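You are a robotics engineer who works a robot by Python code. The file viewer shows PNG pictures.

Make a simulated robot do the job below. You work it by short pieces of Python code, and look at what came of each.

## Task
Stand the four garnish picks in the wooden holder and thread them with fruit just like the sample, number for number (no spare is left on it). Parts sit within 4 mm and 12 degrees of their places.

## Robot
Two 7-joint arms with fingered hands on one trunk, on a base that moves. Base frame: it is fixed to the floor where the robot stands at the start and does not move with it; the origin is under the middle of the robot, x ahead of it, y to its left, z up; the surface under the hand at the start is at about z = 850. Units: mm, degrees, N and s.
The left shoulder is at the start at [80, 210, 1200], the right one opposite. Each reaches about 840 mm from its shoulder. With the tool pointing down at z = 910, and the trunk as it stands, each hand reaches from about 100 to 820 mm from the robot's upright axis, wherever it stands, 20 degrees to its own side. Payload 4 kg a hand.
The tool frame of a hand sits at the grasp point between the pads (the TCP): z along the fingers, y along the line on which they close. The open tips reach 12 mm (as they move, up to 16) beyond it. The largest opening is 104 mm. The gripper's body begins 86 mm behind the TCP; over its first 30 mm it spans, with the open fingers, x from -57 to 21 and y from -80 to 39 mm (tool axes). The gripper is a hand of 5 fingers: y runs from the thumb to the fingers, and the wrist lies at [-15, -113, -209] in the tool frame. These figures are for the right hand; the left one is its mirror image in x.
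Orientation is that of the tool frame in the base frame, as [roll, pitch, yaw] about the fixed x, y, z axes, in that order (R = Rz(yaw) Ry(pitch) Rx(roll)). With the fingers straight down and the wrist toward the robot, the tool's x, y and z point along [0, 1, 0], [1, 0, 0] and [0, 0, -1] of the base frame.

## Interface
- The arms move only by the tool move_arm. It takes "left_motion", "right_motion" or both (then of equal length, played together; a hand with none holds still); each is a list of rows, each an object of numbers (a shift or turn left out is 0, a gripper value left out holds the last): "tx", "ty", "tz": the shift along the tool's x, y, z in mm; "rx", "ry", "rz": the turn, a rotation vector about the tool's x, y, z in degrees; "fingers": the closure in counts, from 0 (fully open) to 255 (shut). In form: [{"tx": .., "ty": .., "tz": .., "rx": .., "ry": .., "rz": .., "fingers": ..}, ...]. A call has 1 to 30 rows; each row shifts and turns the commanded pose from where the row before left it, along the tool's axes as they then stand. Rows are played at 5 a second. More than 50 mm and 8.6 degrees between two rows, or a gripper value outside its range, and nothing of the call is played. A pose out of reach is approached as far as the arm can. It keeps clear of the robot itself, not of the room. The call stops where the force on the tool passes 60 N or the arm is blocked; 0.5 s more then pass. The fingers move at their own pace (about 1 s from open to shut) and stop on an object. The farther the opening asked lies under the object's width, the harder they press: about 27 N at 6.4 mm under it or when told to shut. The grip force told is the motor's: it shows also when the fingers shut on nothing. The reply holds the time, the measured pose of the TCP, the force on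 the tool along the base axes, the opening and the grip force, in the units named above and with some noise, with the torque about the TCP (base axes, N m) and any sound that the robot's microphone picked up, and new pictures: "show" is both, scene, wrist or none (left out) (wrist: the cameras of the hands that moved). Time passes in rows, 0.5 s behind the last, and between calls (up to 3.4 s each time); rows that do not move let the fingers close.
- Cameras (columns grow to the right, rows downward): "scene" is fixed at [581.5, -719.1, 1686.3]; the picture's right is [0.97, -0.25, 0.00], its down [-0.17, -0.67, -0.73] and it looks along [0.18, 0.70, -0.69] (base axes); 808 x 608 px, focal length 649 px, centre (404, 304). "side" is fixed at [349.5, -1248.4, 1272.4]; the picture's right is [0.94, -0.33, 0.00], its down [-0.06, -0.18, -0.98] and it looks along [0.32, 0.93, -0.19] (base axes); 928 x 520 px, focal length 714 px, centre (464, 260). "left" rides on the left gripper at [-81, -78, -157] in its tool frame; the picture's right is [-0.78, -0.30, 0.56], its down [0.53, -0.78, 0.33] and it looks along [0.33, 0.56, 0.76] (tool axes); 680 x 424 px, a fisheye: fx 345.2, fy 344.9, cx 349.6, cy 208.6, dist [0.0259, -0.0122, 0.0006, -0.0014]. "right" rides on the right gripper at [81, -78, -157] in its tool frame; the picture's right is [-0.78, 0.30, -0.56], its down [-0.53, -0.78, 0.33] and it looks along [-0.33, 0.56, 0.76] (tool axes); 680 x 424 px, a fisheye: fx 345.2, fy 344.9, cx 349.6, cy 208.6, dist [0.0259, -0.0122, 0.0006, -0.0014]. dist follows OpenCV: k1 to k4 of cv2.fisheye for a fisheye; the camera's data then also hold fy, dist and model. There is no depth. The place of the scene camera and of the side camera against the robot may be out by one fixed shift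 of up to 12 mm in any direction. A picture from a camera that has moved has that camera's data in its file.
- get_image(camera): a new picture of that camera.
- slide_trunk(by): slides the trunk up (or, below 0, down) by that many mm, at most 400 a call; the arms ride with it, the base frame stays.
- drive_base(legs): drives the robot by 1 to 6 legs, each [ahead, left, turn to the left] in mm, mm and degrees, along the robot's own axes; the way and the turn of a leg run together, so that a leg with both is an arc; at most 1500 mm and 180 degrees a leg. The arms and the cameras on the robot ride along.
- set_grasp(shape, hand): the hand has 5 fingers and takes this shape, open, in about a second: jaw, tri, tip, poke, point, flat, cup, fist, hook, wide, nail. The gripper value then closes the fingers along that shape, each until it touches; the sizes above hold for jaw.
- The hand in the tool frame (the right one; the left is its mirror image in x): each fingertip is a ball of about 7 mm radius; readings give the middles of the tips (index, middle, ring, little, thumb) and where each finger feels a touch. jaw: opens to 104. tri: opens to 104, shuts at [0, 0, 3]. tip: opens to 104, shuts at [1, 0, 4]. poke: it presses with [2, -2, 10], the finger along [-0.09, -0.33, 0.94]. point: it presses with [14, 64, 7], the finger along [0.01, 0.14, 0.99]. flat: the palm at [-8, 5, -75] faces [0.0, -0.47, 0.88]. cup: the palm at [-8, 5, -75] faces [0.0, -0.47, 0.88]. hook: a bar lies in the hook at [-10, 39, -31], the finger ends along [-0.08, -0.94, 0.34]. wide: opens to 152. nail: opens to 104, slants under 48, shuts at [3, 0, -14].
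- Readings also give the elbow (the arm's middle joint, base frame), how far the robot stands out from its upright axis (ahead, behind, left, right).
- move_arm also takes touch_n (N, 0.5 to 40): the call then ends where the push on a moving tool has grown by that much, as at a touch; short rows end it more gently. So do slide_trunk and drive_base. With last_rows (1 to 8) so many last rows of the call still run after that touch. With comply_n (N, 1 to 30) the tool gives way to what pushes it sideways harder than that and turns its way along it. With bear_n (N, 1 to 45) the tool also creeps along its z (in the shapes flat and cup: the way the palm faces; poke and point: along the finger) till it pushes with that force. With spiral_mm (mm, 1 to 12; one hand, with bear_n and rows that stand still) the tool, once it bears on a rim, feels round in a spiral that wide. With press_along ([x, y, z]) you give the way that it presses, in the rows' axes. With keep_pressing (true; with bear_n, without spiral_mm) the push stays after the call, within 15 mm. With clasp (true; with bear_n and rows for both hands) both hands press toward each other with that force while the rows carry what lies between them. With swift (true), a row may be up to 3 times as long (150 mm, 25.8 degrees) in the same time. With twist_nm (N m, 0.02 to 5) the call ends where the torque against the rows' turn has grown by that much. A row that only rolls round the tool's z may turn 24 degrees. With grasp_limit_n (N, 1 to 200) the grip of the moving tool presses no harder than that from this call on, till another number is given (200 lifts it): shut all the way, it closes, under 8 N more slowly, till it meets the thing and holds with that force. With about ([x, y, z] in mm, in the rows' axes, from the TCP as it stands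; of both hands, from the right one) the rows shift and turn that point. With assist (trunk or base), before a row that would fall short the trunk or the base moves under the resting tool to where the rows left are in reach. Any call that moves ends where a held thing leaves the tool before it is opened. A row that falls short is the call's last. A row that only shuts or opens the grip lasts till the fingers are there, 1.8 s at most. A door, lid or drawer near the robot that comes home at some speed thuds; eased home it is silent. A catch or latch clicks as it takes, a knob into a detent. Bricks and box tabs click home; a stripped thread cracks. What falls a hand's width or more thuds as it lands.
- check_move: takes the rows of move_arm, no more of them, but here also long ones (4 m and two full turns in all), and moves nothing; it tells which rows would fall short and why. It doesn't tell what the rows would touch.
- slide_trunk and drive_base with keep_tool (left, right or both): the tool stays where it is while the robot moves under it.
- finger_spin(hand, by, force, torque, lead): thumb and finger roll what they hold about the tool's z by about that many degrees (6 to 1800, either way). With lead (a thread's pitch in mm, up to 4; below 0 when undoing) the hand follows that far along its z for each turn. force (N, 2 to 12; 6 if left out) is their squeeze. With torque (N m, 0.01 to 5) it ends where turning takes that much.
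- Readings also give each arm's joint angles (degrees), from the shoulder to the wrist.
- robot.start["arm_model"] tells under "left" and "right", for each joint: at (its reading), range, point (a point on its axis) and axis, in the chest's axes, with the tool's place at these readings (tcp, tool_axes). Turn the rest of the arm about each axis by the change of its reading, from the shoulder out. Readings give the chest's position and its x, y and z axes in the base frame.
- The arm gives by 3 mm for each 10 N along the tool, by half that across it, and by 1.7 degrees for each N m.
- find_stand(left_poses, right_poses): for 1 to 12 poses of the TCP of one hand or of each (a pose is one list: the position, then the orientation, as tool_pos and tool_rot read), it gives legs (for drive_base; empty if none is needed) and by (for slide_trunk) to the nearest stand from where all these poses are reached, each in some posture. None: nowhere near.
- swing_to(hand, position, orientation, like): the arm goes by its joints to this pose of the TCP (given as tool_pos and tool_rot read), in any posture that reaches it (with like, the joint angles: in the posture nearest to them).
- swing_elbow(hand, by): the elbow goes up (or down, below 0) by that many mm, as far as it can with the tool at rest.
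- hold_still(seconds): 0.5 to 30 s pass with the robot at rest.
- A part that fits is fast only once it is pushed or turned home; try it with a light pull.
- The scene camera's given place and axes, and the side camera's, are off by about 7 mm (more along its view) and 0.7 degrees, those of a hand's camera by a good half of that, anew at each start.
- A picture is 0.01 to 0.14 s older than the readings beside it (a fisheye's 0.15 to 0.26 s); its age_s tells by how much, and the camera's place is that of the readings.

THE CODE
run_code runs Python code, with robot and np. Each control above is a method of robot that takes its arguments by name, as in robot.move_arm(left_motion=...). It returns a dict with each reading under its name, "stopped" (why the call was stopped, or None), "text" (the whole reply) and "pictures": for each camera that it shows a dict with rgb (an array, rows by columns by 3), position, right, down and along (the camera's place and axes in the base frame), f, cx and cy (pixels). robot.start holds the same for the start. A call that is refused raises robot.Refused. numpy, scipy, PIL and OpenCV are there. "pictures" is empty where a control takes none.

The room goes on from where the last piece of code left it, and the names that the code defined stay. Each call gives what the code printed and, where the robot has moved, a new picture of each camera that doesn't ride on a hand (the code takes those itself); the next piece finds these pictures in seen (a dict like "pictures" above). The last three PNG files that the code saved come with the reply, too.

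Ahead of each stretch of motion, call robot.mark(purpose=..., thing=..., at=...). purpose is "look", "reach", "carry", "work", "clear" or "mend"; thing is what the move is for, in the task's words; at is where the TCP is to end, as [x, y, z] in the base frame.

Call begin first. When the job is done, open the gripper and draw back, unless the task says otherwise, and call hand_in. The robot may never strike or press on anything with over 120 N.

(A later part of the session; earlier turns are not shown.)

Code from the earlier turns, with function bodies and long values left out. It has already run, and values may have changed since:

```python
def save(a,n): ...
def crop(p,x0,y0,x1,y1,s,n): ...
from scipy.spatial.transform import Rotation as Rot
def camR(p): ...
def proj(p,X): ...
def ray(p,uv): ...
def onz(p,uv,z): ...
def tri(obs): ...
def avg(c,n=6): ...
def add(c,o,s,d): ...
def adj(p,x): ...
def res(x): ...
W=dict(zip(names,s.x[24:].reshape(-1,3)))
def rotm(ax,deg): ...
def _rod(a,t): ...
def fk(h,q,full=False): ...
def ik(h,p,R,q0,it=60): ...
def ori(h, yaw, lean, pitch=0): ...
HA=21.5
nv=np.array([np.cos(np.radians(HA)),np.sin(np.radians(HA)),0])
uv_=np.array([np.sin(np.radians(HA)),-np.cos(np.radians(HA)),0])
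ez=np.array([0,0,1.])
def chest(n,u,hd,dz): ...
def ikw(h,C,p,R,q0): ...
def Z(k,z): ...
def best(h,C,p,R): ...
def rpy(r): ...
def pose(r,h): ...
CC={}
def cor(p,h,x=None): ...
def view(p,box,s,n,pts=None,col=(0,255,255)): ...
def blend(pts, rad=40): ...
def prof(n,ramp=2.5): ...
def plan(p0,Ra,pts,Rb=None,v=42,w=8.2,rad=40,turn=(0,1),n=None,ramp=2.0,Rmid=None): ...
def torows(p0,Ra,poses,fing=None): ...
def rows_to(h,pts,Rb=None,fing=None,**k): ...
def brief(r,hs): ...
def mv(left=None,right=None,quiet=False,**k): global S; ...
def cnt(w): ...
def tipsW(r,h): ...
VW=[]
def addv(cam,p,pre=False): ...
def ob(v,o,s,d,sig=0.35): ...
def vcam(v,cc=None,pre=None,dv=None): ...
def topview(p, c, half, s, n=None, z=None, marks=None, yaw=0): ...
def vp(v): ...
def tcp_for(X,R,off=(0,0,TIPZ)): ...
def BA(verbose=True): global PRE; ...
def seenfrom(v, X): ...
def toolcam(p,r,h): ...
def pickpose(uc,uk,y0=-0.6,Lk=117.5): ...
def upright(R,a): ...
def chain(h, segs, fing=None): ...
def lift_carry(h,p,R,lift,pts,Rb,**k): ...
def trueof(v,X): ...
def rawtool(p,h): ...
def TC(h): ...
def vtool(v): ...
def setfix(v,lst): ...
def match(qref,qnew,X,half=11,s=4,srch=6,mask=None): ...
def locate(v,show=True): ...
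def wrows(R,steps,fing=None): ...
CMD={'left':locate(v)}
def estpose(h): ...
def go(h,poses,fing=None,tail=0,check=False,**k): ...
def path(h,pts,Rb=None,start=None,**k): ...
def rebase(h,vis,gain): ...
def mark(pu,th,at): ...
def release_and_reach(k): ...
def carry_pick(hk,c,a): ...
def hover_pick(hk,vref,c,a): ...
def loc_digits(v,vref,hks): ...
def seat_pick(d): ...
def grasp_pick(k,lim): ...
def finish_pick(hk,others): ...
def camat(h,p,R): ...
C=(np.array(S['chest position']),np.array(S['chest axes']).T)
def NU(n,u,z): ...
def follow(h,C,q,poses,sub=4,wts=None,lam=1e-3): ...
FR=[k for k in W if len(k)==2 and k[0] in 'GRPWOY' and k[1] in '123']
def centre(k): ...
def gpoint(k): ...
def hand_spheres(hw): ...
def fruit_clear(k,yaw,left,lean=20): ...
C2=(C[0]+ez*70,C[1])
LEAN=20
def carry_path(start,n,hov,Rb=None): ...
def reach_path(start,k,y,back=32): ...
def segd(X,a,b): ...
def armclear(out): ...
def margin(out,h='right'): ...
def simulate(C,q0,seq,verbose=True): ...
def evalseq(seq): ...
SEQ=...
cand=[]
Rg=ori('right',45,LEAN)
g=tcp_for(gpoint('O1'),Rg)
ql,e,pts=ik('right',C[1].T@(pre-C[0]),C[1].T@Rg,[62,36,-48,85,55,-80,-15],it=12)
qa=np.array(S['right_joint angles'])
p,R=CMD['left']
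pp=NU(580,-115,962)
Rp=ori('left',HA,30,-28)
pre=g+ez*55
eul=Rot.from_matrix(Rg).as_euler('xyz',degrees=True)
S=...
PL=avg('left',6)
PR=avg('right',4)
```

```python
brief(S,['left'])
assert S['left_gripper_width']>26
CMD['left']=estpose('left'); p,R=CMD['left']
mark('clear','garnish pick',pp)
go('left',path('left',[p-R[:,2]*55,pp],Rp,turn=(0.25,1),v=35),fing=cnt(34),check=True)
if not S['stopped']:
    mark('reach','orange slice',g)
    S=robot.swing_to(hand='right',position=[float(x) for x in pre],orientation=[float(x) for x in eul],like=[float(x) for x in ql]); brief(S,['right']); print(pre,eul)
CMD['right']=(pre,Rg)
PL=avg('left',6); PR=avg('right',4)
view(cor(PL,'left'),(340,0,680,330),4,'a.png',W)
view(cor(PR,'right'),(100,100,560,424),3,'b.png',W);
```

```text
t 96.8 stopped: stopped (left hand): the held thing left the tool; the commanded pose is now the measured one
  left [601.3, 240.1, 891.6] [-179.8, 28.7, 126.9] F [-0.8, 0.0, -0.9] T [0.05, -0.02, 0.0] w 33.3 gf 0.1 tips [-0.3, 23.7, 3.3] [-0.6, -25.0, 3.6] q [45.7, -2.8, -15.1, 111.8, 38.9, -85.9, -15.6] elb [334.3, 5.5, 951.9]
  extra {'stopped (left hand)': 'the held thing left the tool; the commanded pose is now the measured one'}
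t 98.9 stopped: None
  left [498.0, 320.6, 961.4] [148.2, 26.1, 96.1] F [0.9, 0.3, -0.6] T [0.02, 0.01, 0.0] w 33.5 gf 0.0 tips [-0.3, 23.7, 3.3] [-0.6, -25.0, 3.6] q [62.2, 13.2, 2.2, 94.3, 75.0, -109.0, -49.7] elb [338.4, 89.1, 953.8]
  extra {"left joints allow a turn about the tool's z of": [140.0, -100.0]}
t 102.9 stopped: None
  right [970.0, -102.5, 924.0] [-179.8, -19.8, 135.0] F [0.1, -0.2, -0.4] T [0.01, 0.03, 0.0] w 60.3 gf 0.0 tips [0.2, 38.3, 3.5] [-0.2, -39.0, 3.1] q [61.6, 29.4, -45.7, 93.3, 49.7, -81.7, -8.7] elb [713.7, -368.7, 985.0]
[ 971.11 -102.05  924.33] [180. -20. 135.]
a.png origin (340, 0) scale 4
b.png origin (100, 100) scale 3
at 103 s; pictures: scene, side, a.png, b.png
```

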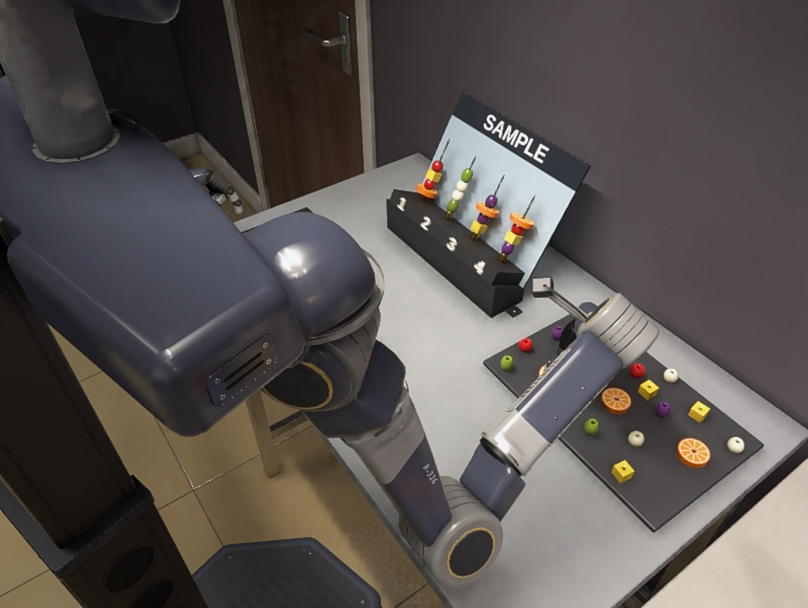

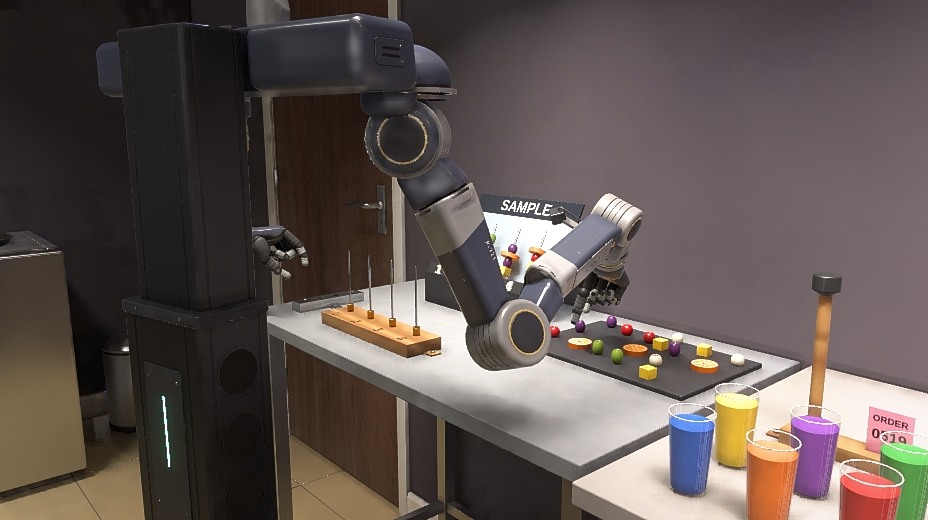

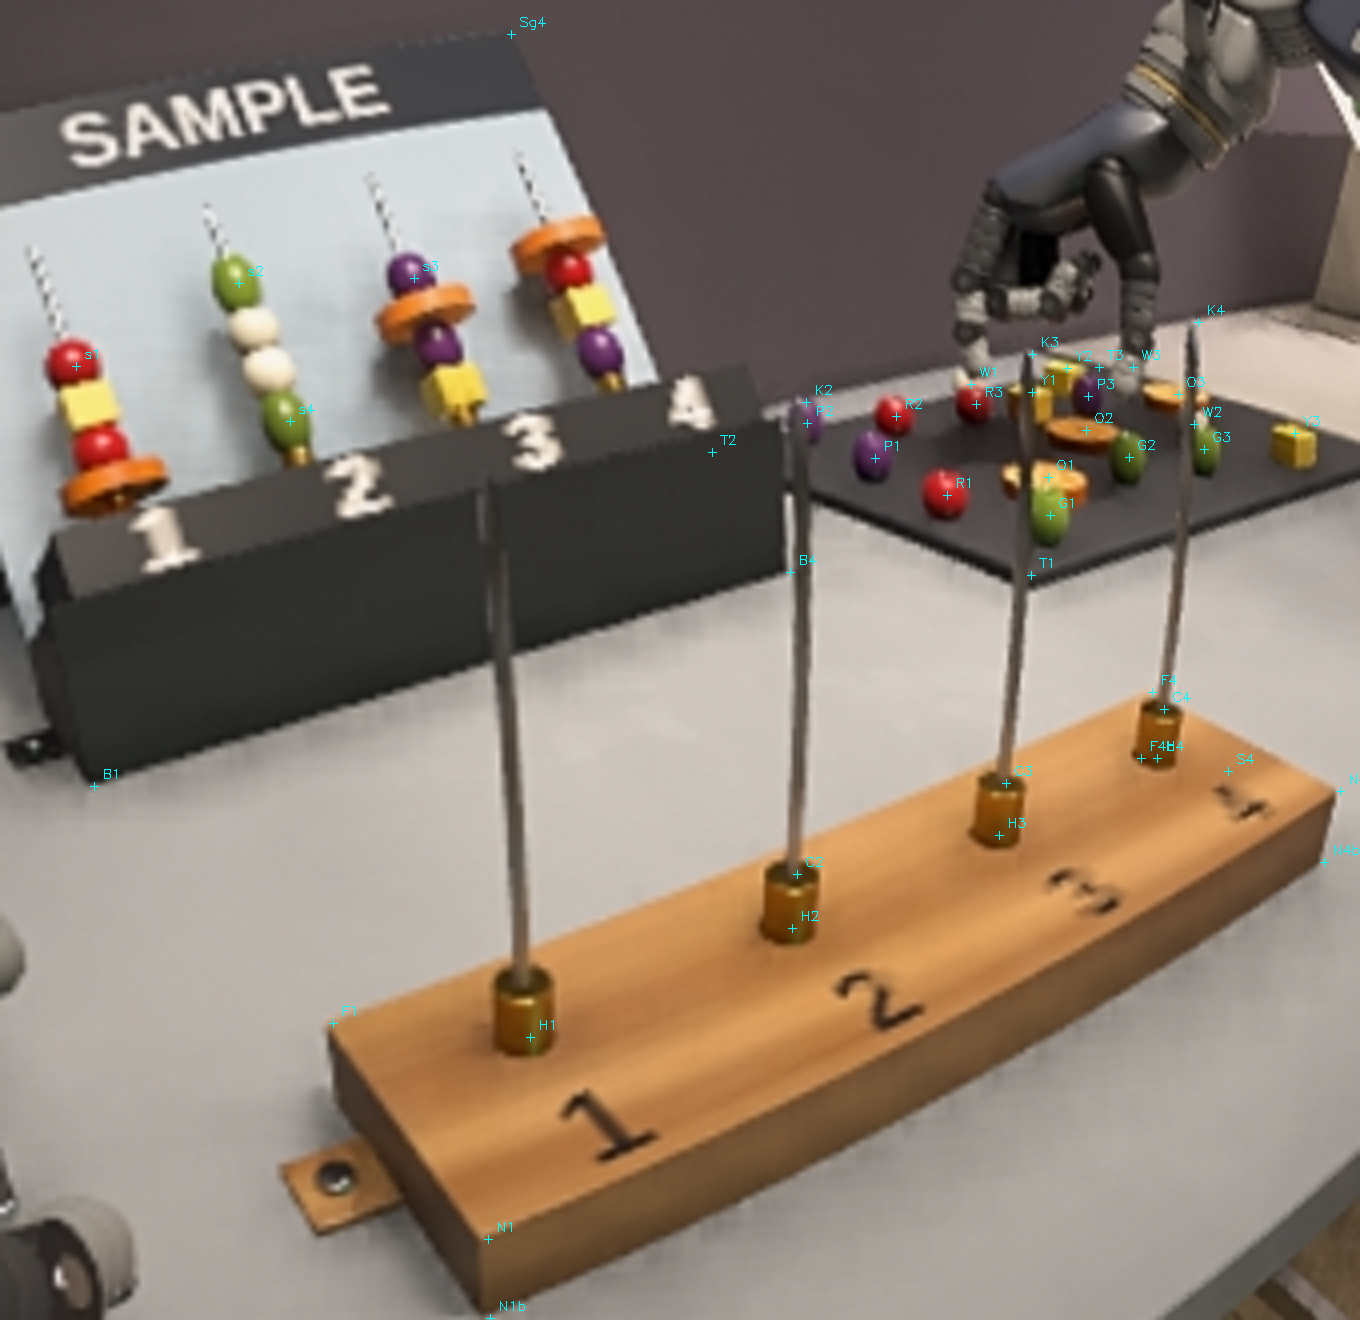

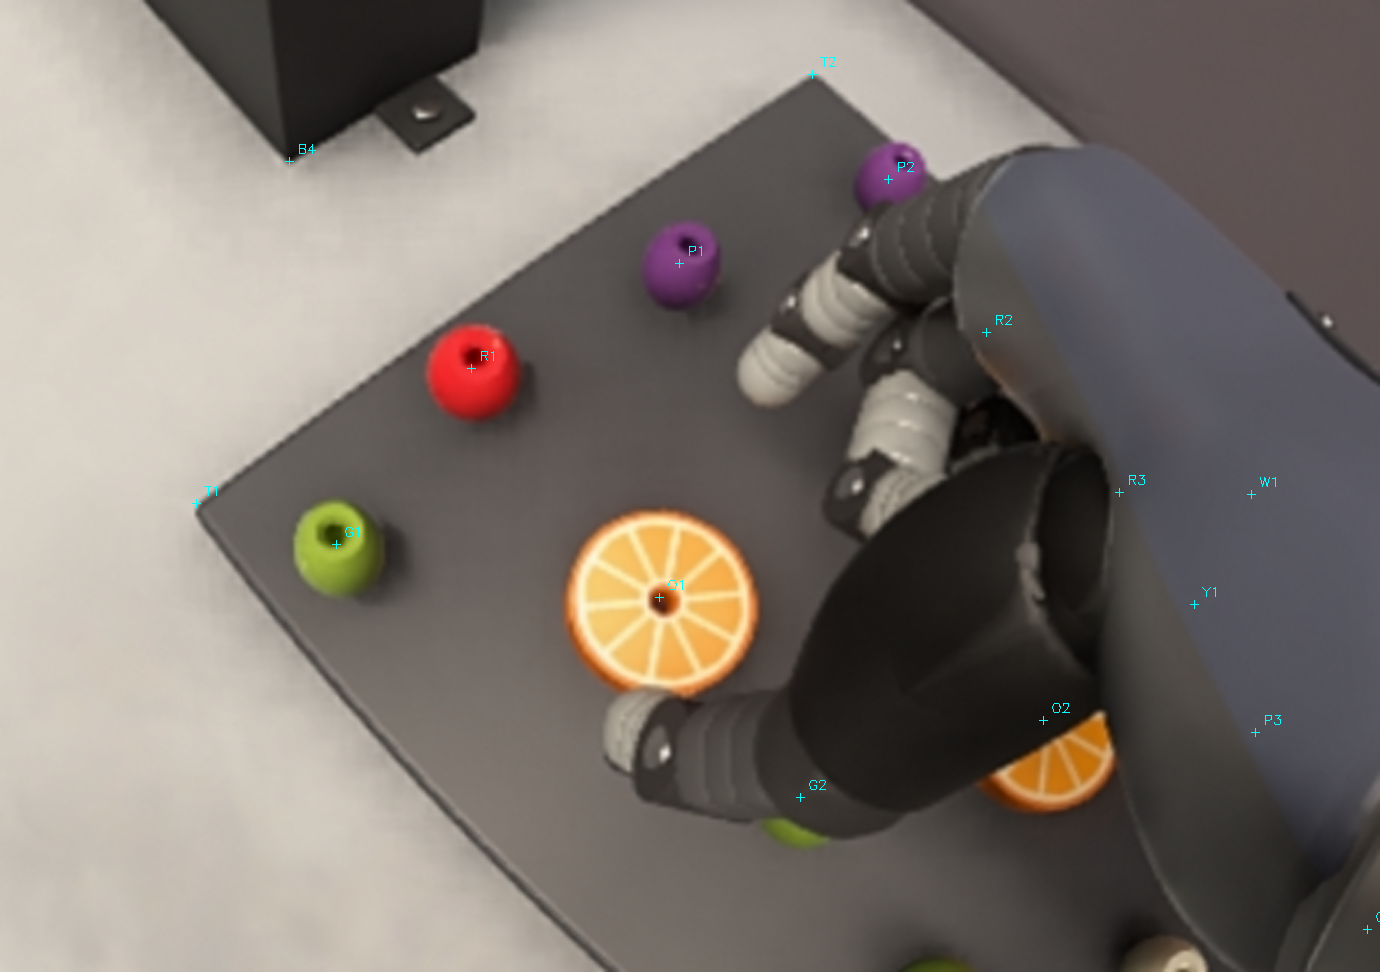

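```python
vL=addv('left',PL)
ob(vL,(340,0),4,dict(C1=(522,981),C2=(794,873),C3=(1003,783),C4=(1163,709),N1=(484,1238),F1=(327,1024),N4=(1337,791),B1=(90,784),s1=(73,363),s2=(236,281),s3=(411,276),s4=(287,419),R1=(945,494),P1=(873,456),R2=(894,414),G2=(1128,457),K4=(1193,325)),0.45)
v=addv('right',PR)
ob(v,(100,100),3,dict(O1=(663,600),R1=(474,372),G1=(339,549),P1=(681,265),B4=(290,163),T2=(814,75)),0.4)
setfix(v,[((0.1,38.3,3.4),np.array([100,100])+np.array([771,372])/3,1.2),((0,-39,3.0),np.array([100,100])+np.array([646,731])/3,1.3)])
BA(False); print(CC['right'],CC['left'],v['dv'],vL['dv'])
TR=TC('right')
for k in ['O1','R1','G1','T1','T2','H1','C1','K4']: print(k,W[k])
rebase('right',vtool(v),0.6)
save(np.hstack([topview(vp(v),W['O1'],28,10,marks=[3.5,22]),topview(vp(v),W['G1']+ez*13.5,28,10,marks=[3.5]),]),'a.png')
view(vp(v),(290,190,400,370),6,'b.png',{'i':vtool(v)[0]+vtool(v)[1]@[0.1,38.3,3.4],'t':vtool(v)[0]+vtool(v)[1]@[0,-39,3]});
```

```text
[ 2.34 -2.5   2.77  0.08  0.3   0.26] [ 4.23 -1.76 -3.49 -0.11  0.15 -0.06] [-0.11  0.76 -0.26  0.01  0.04 -0.08] [ 0.26 -0.58 -0.1  -0.06  0.1  -0.04]
O1 [ 970.65 -101.41  868.74]
R1 [950.6  -32.48 870.99]
G1 [905.75 -65.01 873.5 ]
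T1 [875.97 -38.84 858.28]
T2 [1098.15   43.23  858.29]
H1 [601.23 234.48 875.81]
Traceback (most recent call last):
  File "code59", line 9, in <module>
    for k in ['O1','R1','G1','T1','T2','H1','C1','K4']: print(k,W[k])
                                                                ~^^^
KeyError: 'C1'
at 103 s; pictures: none, as the robot has not moved
```

```python
rebase('right',vtool(v),0.6)
save(np.hstack([topview(vp(v),W['O1'],28,10,marks=[3.5,22]),topview(vp(v),W['G1']+ez*13.5,14,20,marks=[3.5]),]),'a.png')
view(vp(v),(290,190,400,370),6,'b.png',{'i':vtool(v)[0]+vtool(v)[1]@[0.1,38.3,3.4],'t':vtool(v)[0]+vtool(v)[1]@[0,-39,3]});
print(W['K2'],W['K3'],W['K4'],W['C2'])
```

```text
vis-cmd [-0.2  -1.33 -0.23] [-0.32  0.07  0.1 ]
b.png origin (290, 190) scale 6
[ 631.19  160.96 1006.31] [ 659.26   89.25 1006.43] [ 688.5    16.05 1006.24] [629.86 161.76 891.98]
at 103 s; pictures: a.png, b.png
```

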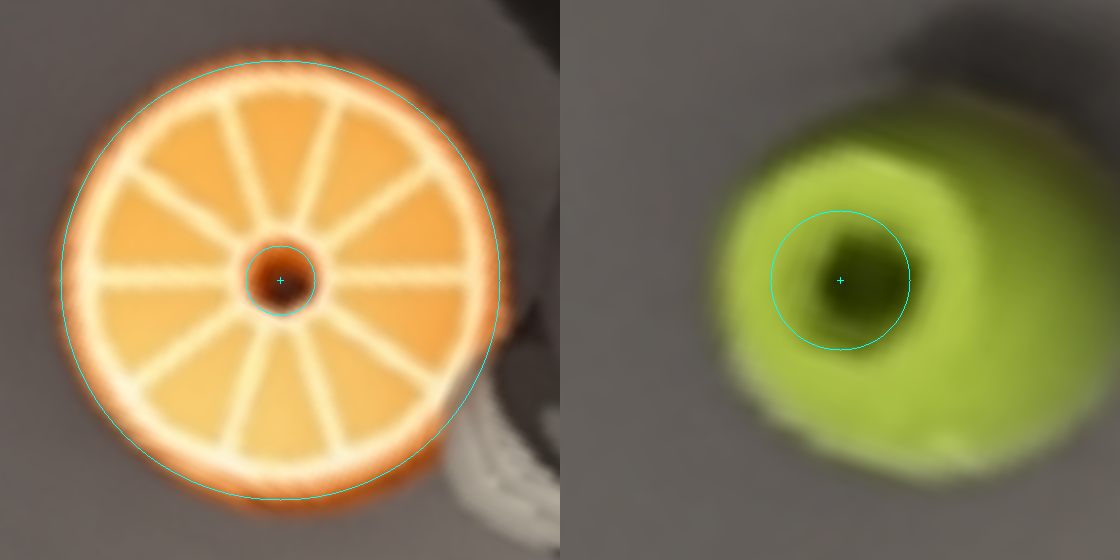

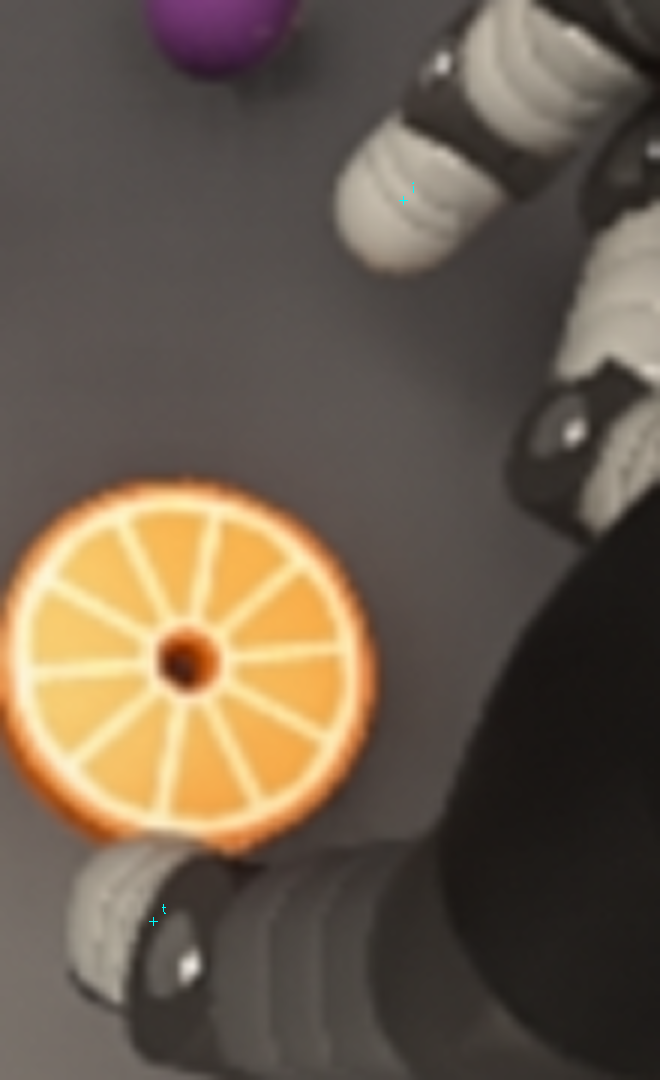

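```python
Rg=ori('right',45,LEAN); g=tcp_for(gpoint('O1'),Rg,(0,-0.5,3.3))
mark('reach','orange slice',g)
ps=path('right',[g+ez*5],Rg,v=22)
go('right',ps,quiet=True)
go('right',[(g+ez*z,Rg) for z in (3,1,-1,-3)],touch_n=2)
print(g,CMD['right'][0])
PR=avg('right',4)
view(cor(PR,'right'),(150,60,480,424),3,'a.png',W)
view(cor(avg('left',4),'left'),(560,60,660,150),10,'b.png');
```

```text
t 105.2 stopped: stopped in row 3 (right hand): the force on the tool changed by as much as was asked; the commanded pose now lies on the row's line, as far along as the tool got
  right [971.7, -101.7, 872.1] [-179.8, -19.7, 135.2] F [-0.6, -0.2, -0.4] T [0.0, 0.03, 0.02] w 60.3 gf 0.1 tips [0.2, 38.3, 3.5] [-0.2, -39.0, 3.1] q [62.0, 24.4, -46.3, 87.9, 47.5, -75.6, -15.5] elb [690.4, -355.8, 970.1]
  extra {"right joints allow a turn about the tool's z of": [190.0, -130.0], 'stopped in row 3 (right hand)': "the force on the tool changed by as much as was asked; the commanded pose now lies on the row's line, as far along as the tool got"}
[ 971.8  -101.86  869.34] [ 971.66 -101.53  872.44]
a.png origin (150, 60) scale 3
b.png origin (560, 60) scale 10
at 105 s; pictures: scene, side, a.png, b.png
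```

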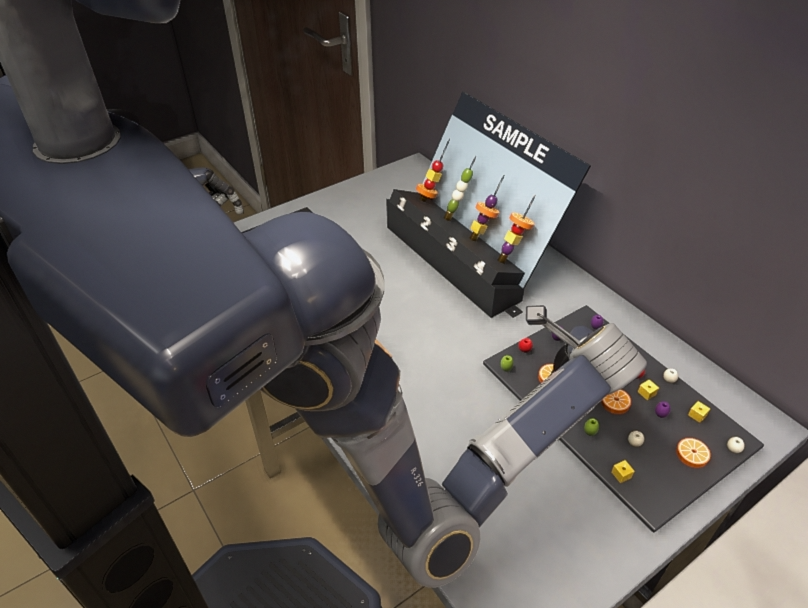

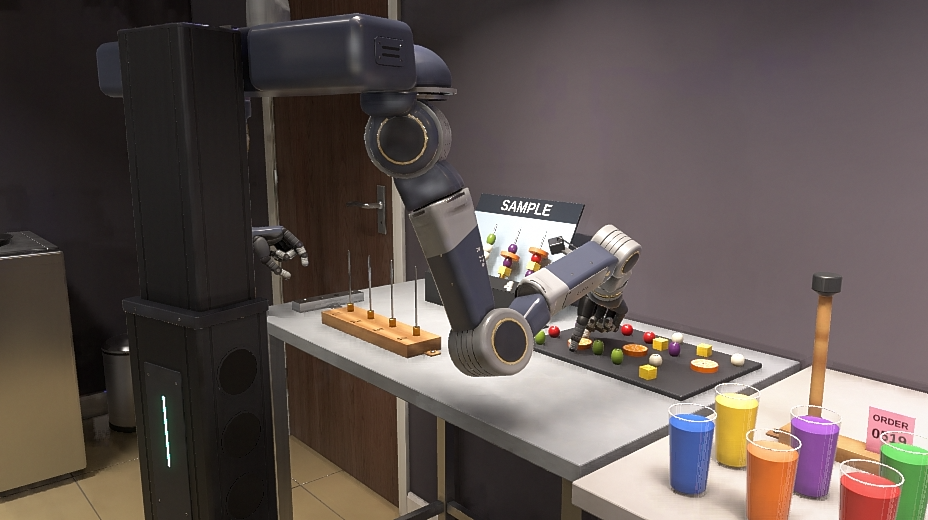

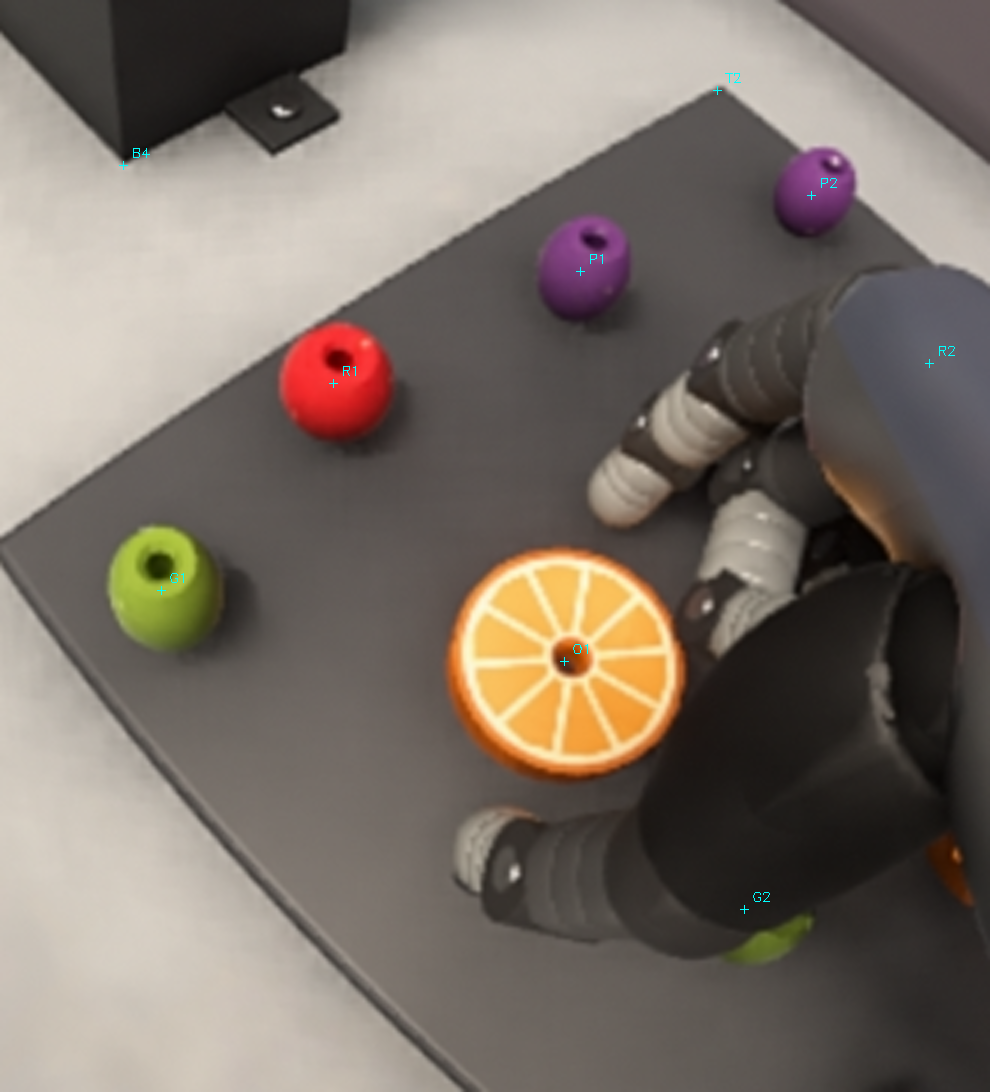

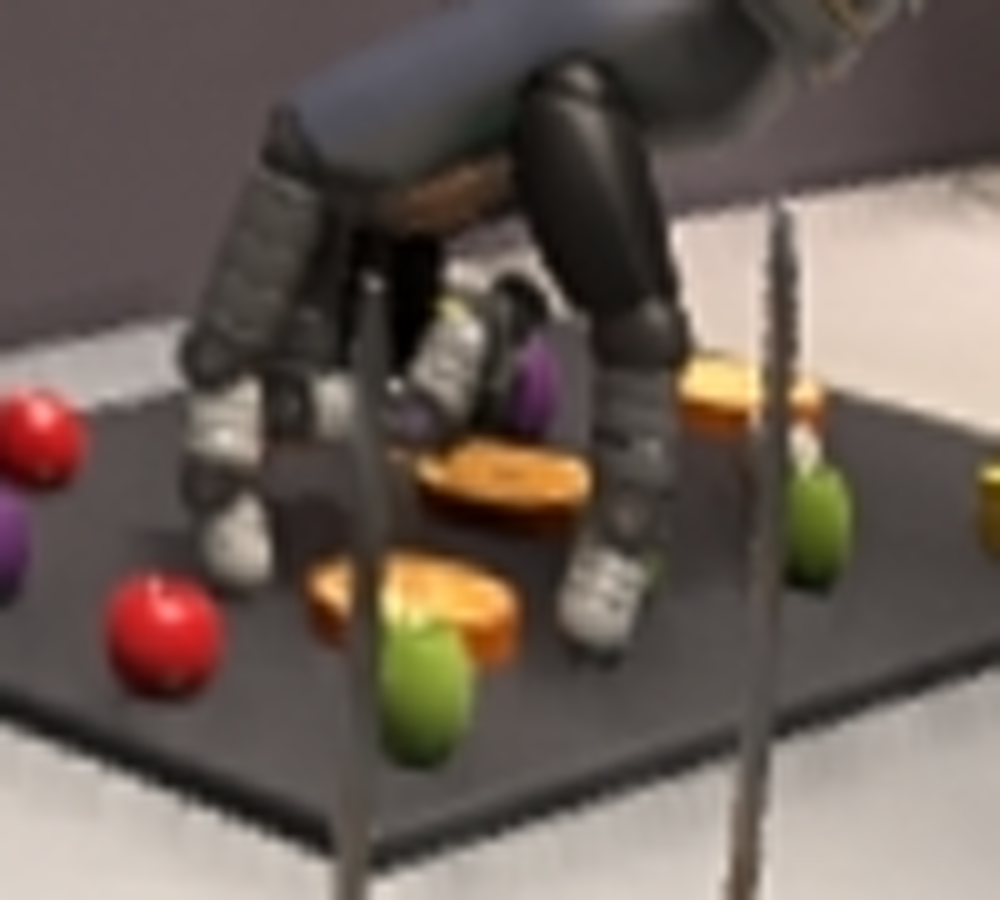

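```python
v=addv('right',PR)
ob(v,(150,60),3,dict(O1=(571,656),R1=(337,382),G1=(166,589),P1=(584,268),P2=(815,191),B4=(124,161),T2=(721,86)),0.4)
BA(False); TR=TC('right'); print(CC['right'],v['dv'])
p,R=vtool(v); print(p,W['O1'],W['T2'],'O1 top in tool',R.T@(W['O1']-p))
print('tips',p+R@[0.1,38.3,3.4],p+R@[0,-39,3])
vl=addv('left',avg('left',4)); vl['dv']=vL['dv']; VW.pop()
view(vp(vl),(565,95,640,140),16,'b.png',{'i':p+R@[0.1,38.3,3.4],'t':p+R@[0,-39,3],'O':W['O1'],'R1':W['R1'],'G1':W['G1']})
view(cor(avg('side',4),'side'),(555,315,625,365),16,'a.png',{'i':p+R@[0.1,38.3,3.4],'t':p+R@[0,-39,3],'O':W['O1'],'G2':W['G2']});
```

```text
[ 2.3  -2.57  2.9   0.05  0.31  0.28] [-0.54  0.32 -0.73 -0.06  0.09 -0.1 ]
[ 970.86 -101.35  871.91] [ 970.87 -101.36  868.8 ] [1098.36   43.23  858.41] O1 top in tool [-1.06  0.01  2.92]
tips [996.98 -73.33 868.56] [ 942.63 -128.3   869.27]
b.png origin (565, 95) scale 16
a.png origin (555, 315) scale 16
at 105 s; pictures: b.png, a.png
```

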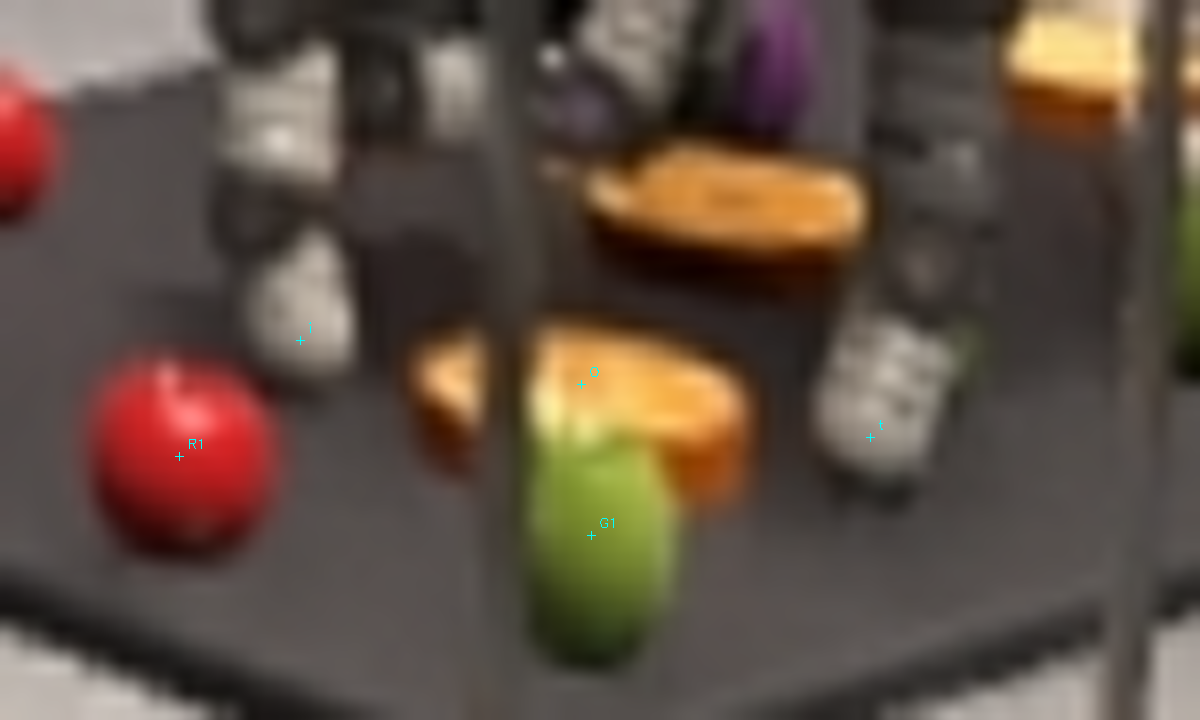

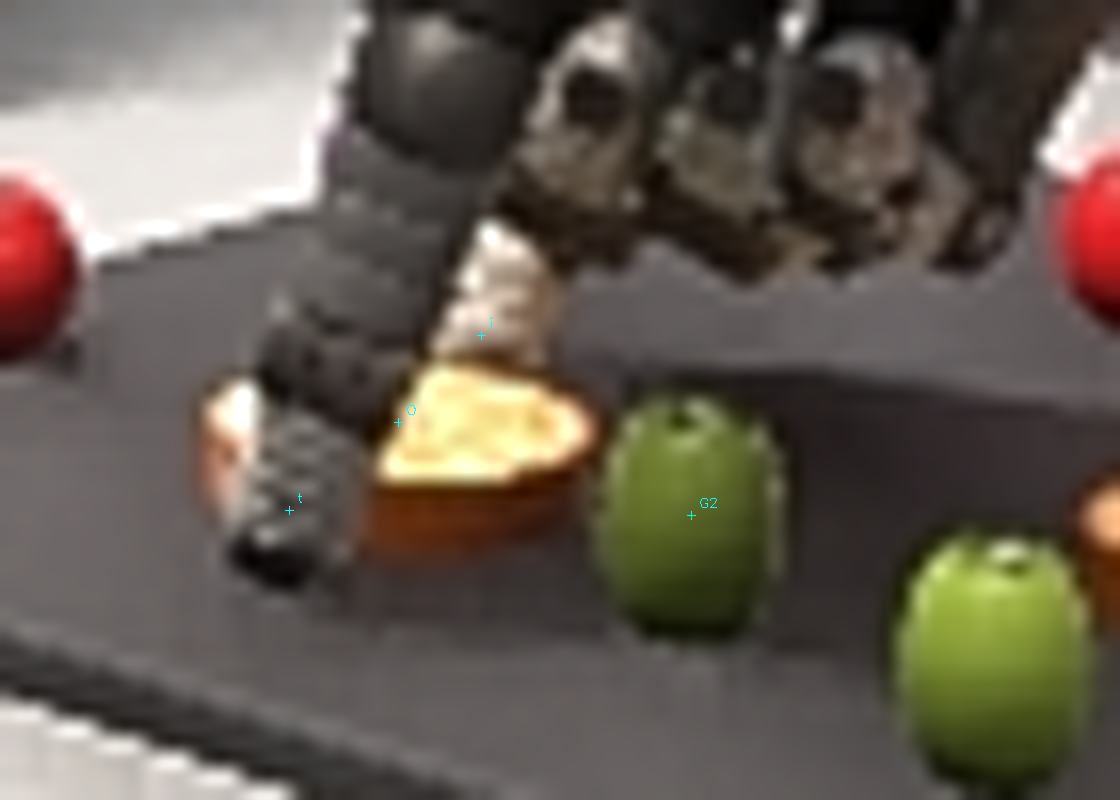

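```python
CMD['right']=(p,R)
go('right',[(p,R)]*3,fing=[None,255,None],grasp_limit_n=8,bear_n=3,press_along=[float(x) for x in R.T@(-ez)])
PR=avg('right',4)
view(cor(PR,'right'),(260,180,420,380),5,'a.png',W)
view(avg('side',4),(555,315,625,365),14,'b.png')
view(avg('left',4),(565,95,640,140),14,'c.png');
```

```text
t 106.5 stopped: None
  right [972.0, -102.1, 872.1] [-179.9, -20.2, 135.0] F [0.0, -1.1, 3.7] T [-0.1, 0.12, 0.02] w 42.6 gf 0.0 tips [-0.4, 24.5, 4.2] [1.1, -32.7, 3.5] q [62.0, 24.4, -46.1, 87.6, 47.9, -75.4, -15.8] elb [690.4, -355.8, 970.1]
  extra {'left_mean force': [-0.27, -0.01, 0.13], 'right_mean force': [-0.5, -0.71, 2.96], 'right_touch': [None, None, None, None, [-4.9, -36.1, 12.2]], "right joints allow a turn about the tool's z of": [190.0, -130.0]}
a.png origin (260, 180) scale 5
b.png origin (555, 315) scale 14
c.png origin (565, 95) scale 14
at 107 s; pictures: scene, side, a.png, b.png, c.png
```

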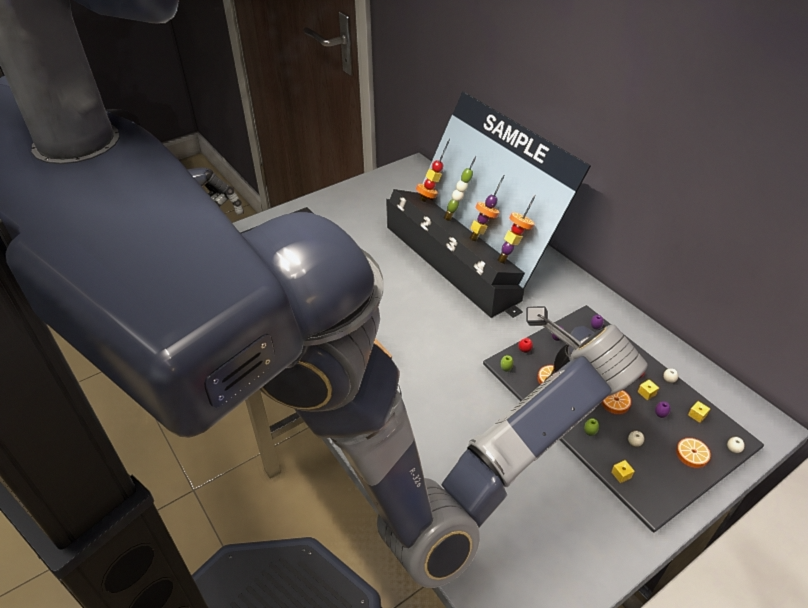

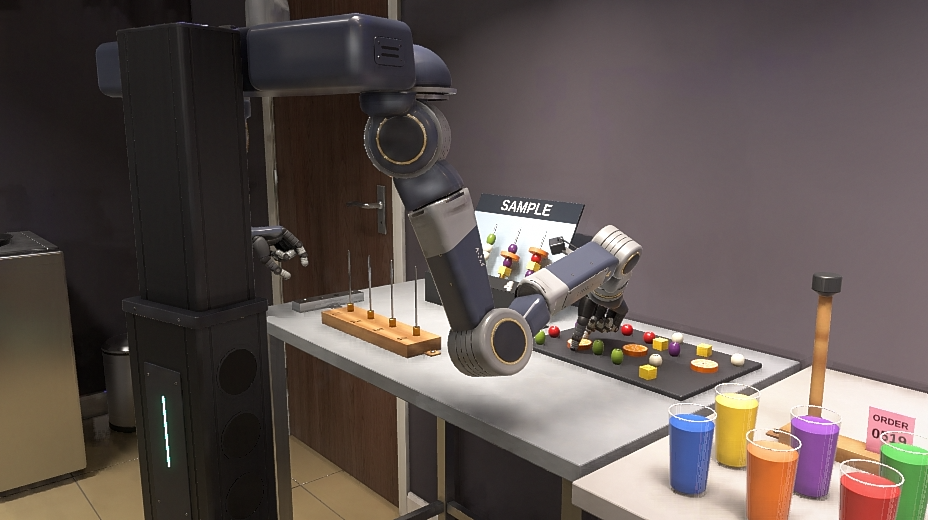

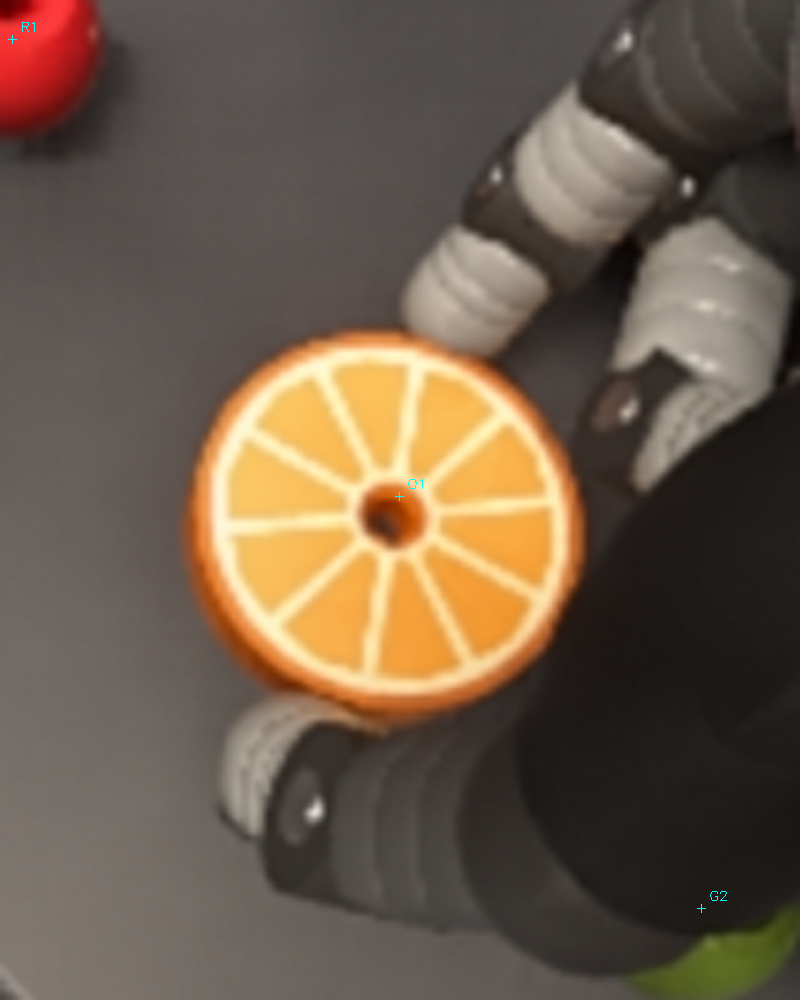

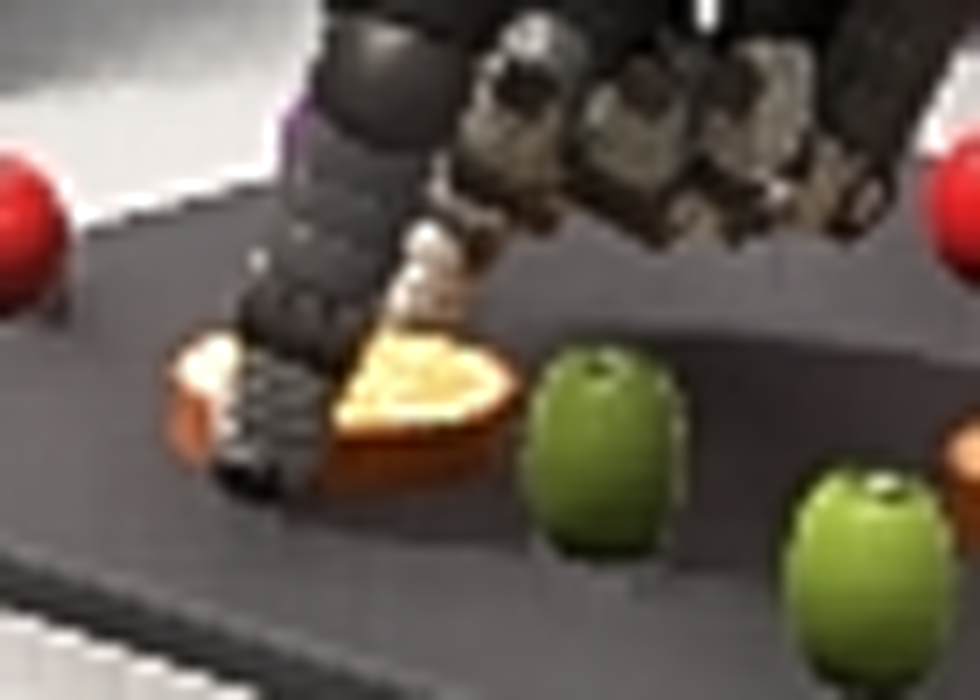

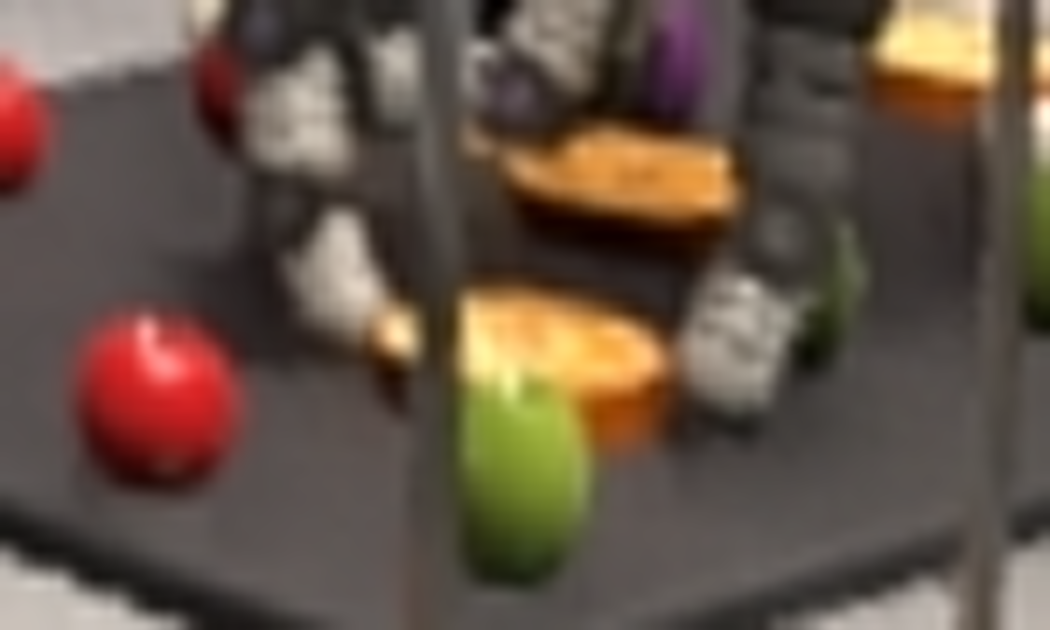

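```python
p,R=CMD['right']
go('right',[(p+ez*0.4,R)]*3,fing=255)
PR=avg('right',4)
view(cor(PR,'right'),(260,180,420,380),5,'a.png',W)
view(avg('side',4),(555,315,625,365),14,'b.png')
view(avg('left',4),(565,95,640,140),14,'c.png');
```

```text
t 107.5 stopped: None
  right [972.5, -101.2, 871.9] [-179.9, -20.2, 135.0] F [0.0, 0.3, 0.8] T [0.0, 0.03, -0.04] w 37.2 gf 3.9 tips [0.2, 22.6, 4.7] [-0.5, -30.4, 3.3] q [62.1, 24.4, -46.1, 87.6, 47.9, -75.5, -15.8] elb [690.4, -355.8, 970.1]
  extra {'left_mean force': [0.57, 0.01, -0.02], 'right_mean force': [-0.51, 0.24, 1.09], 'right_touch': [[-0.1, 18.1, 5.1], None, None, None, [-2.2, -27.8, 5.9]], "right joints allow a turn about the tool's z of": [190.0, -130.0]}
a.png origin (260, 180) scale 5
b.png origin (555, 315) scale 14
c.png origin (565, 95) scale 14
at 108 s; pictures: scene, side, a.png, b.png, c.png
```

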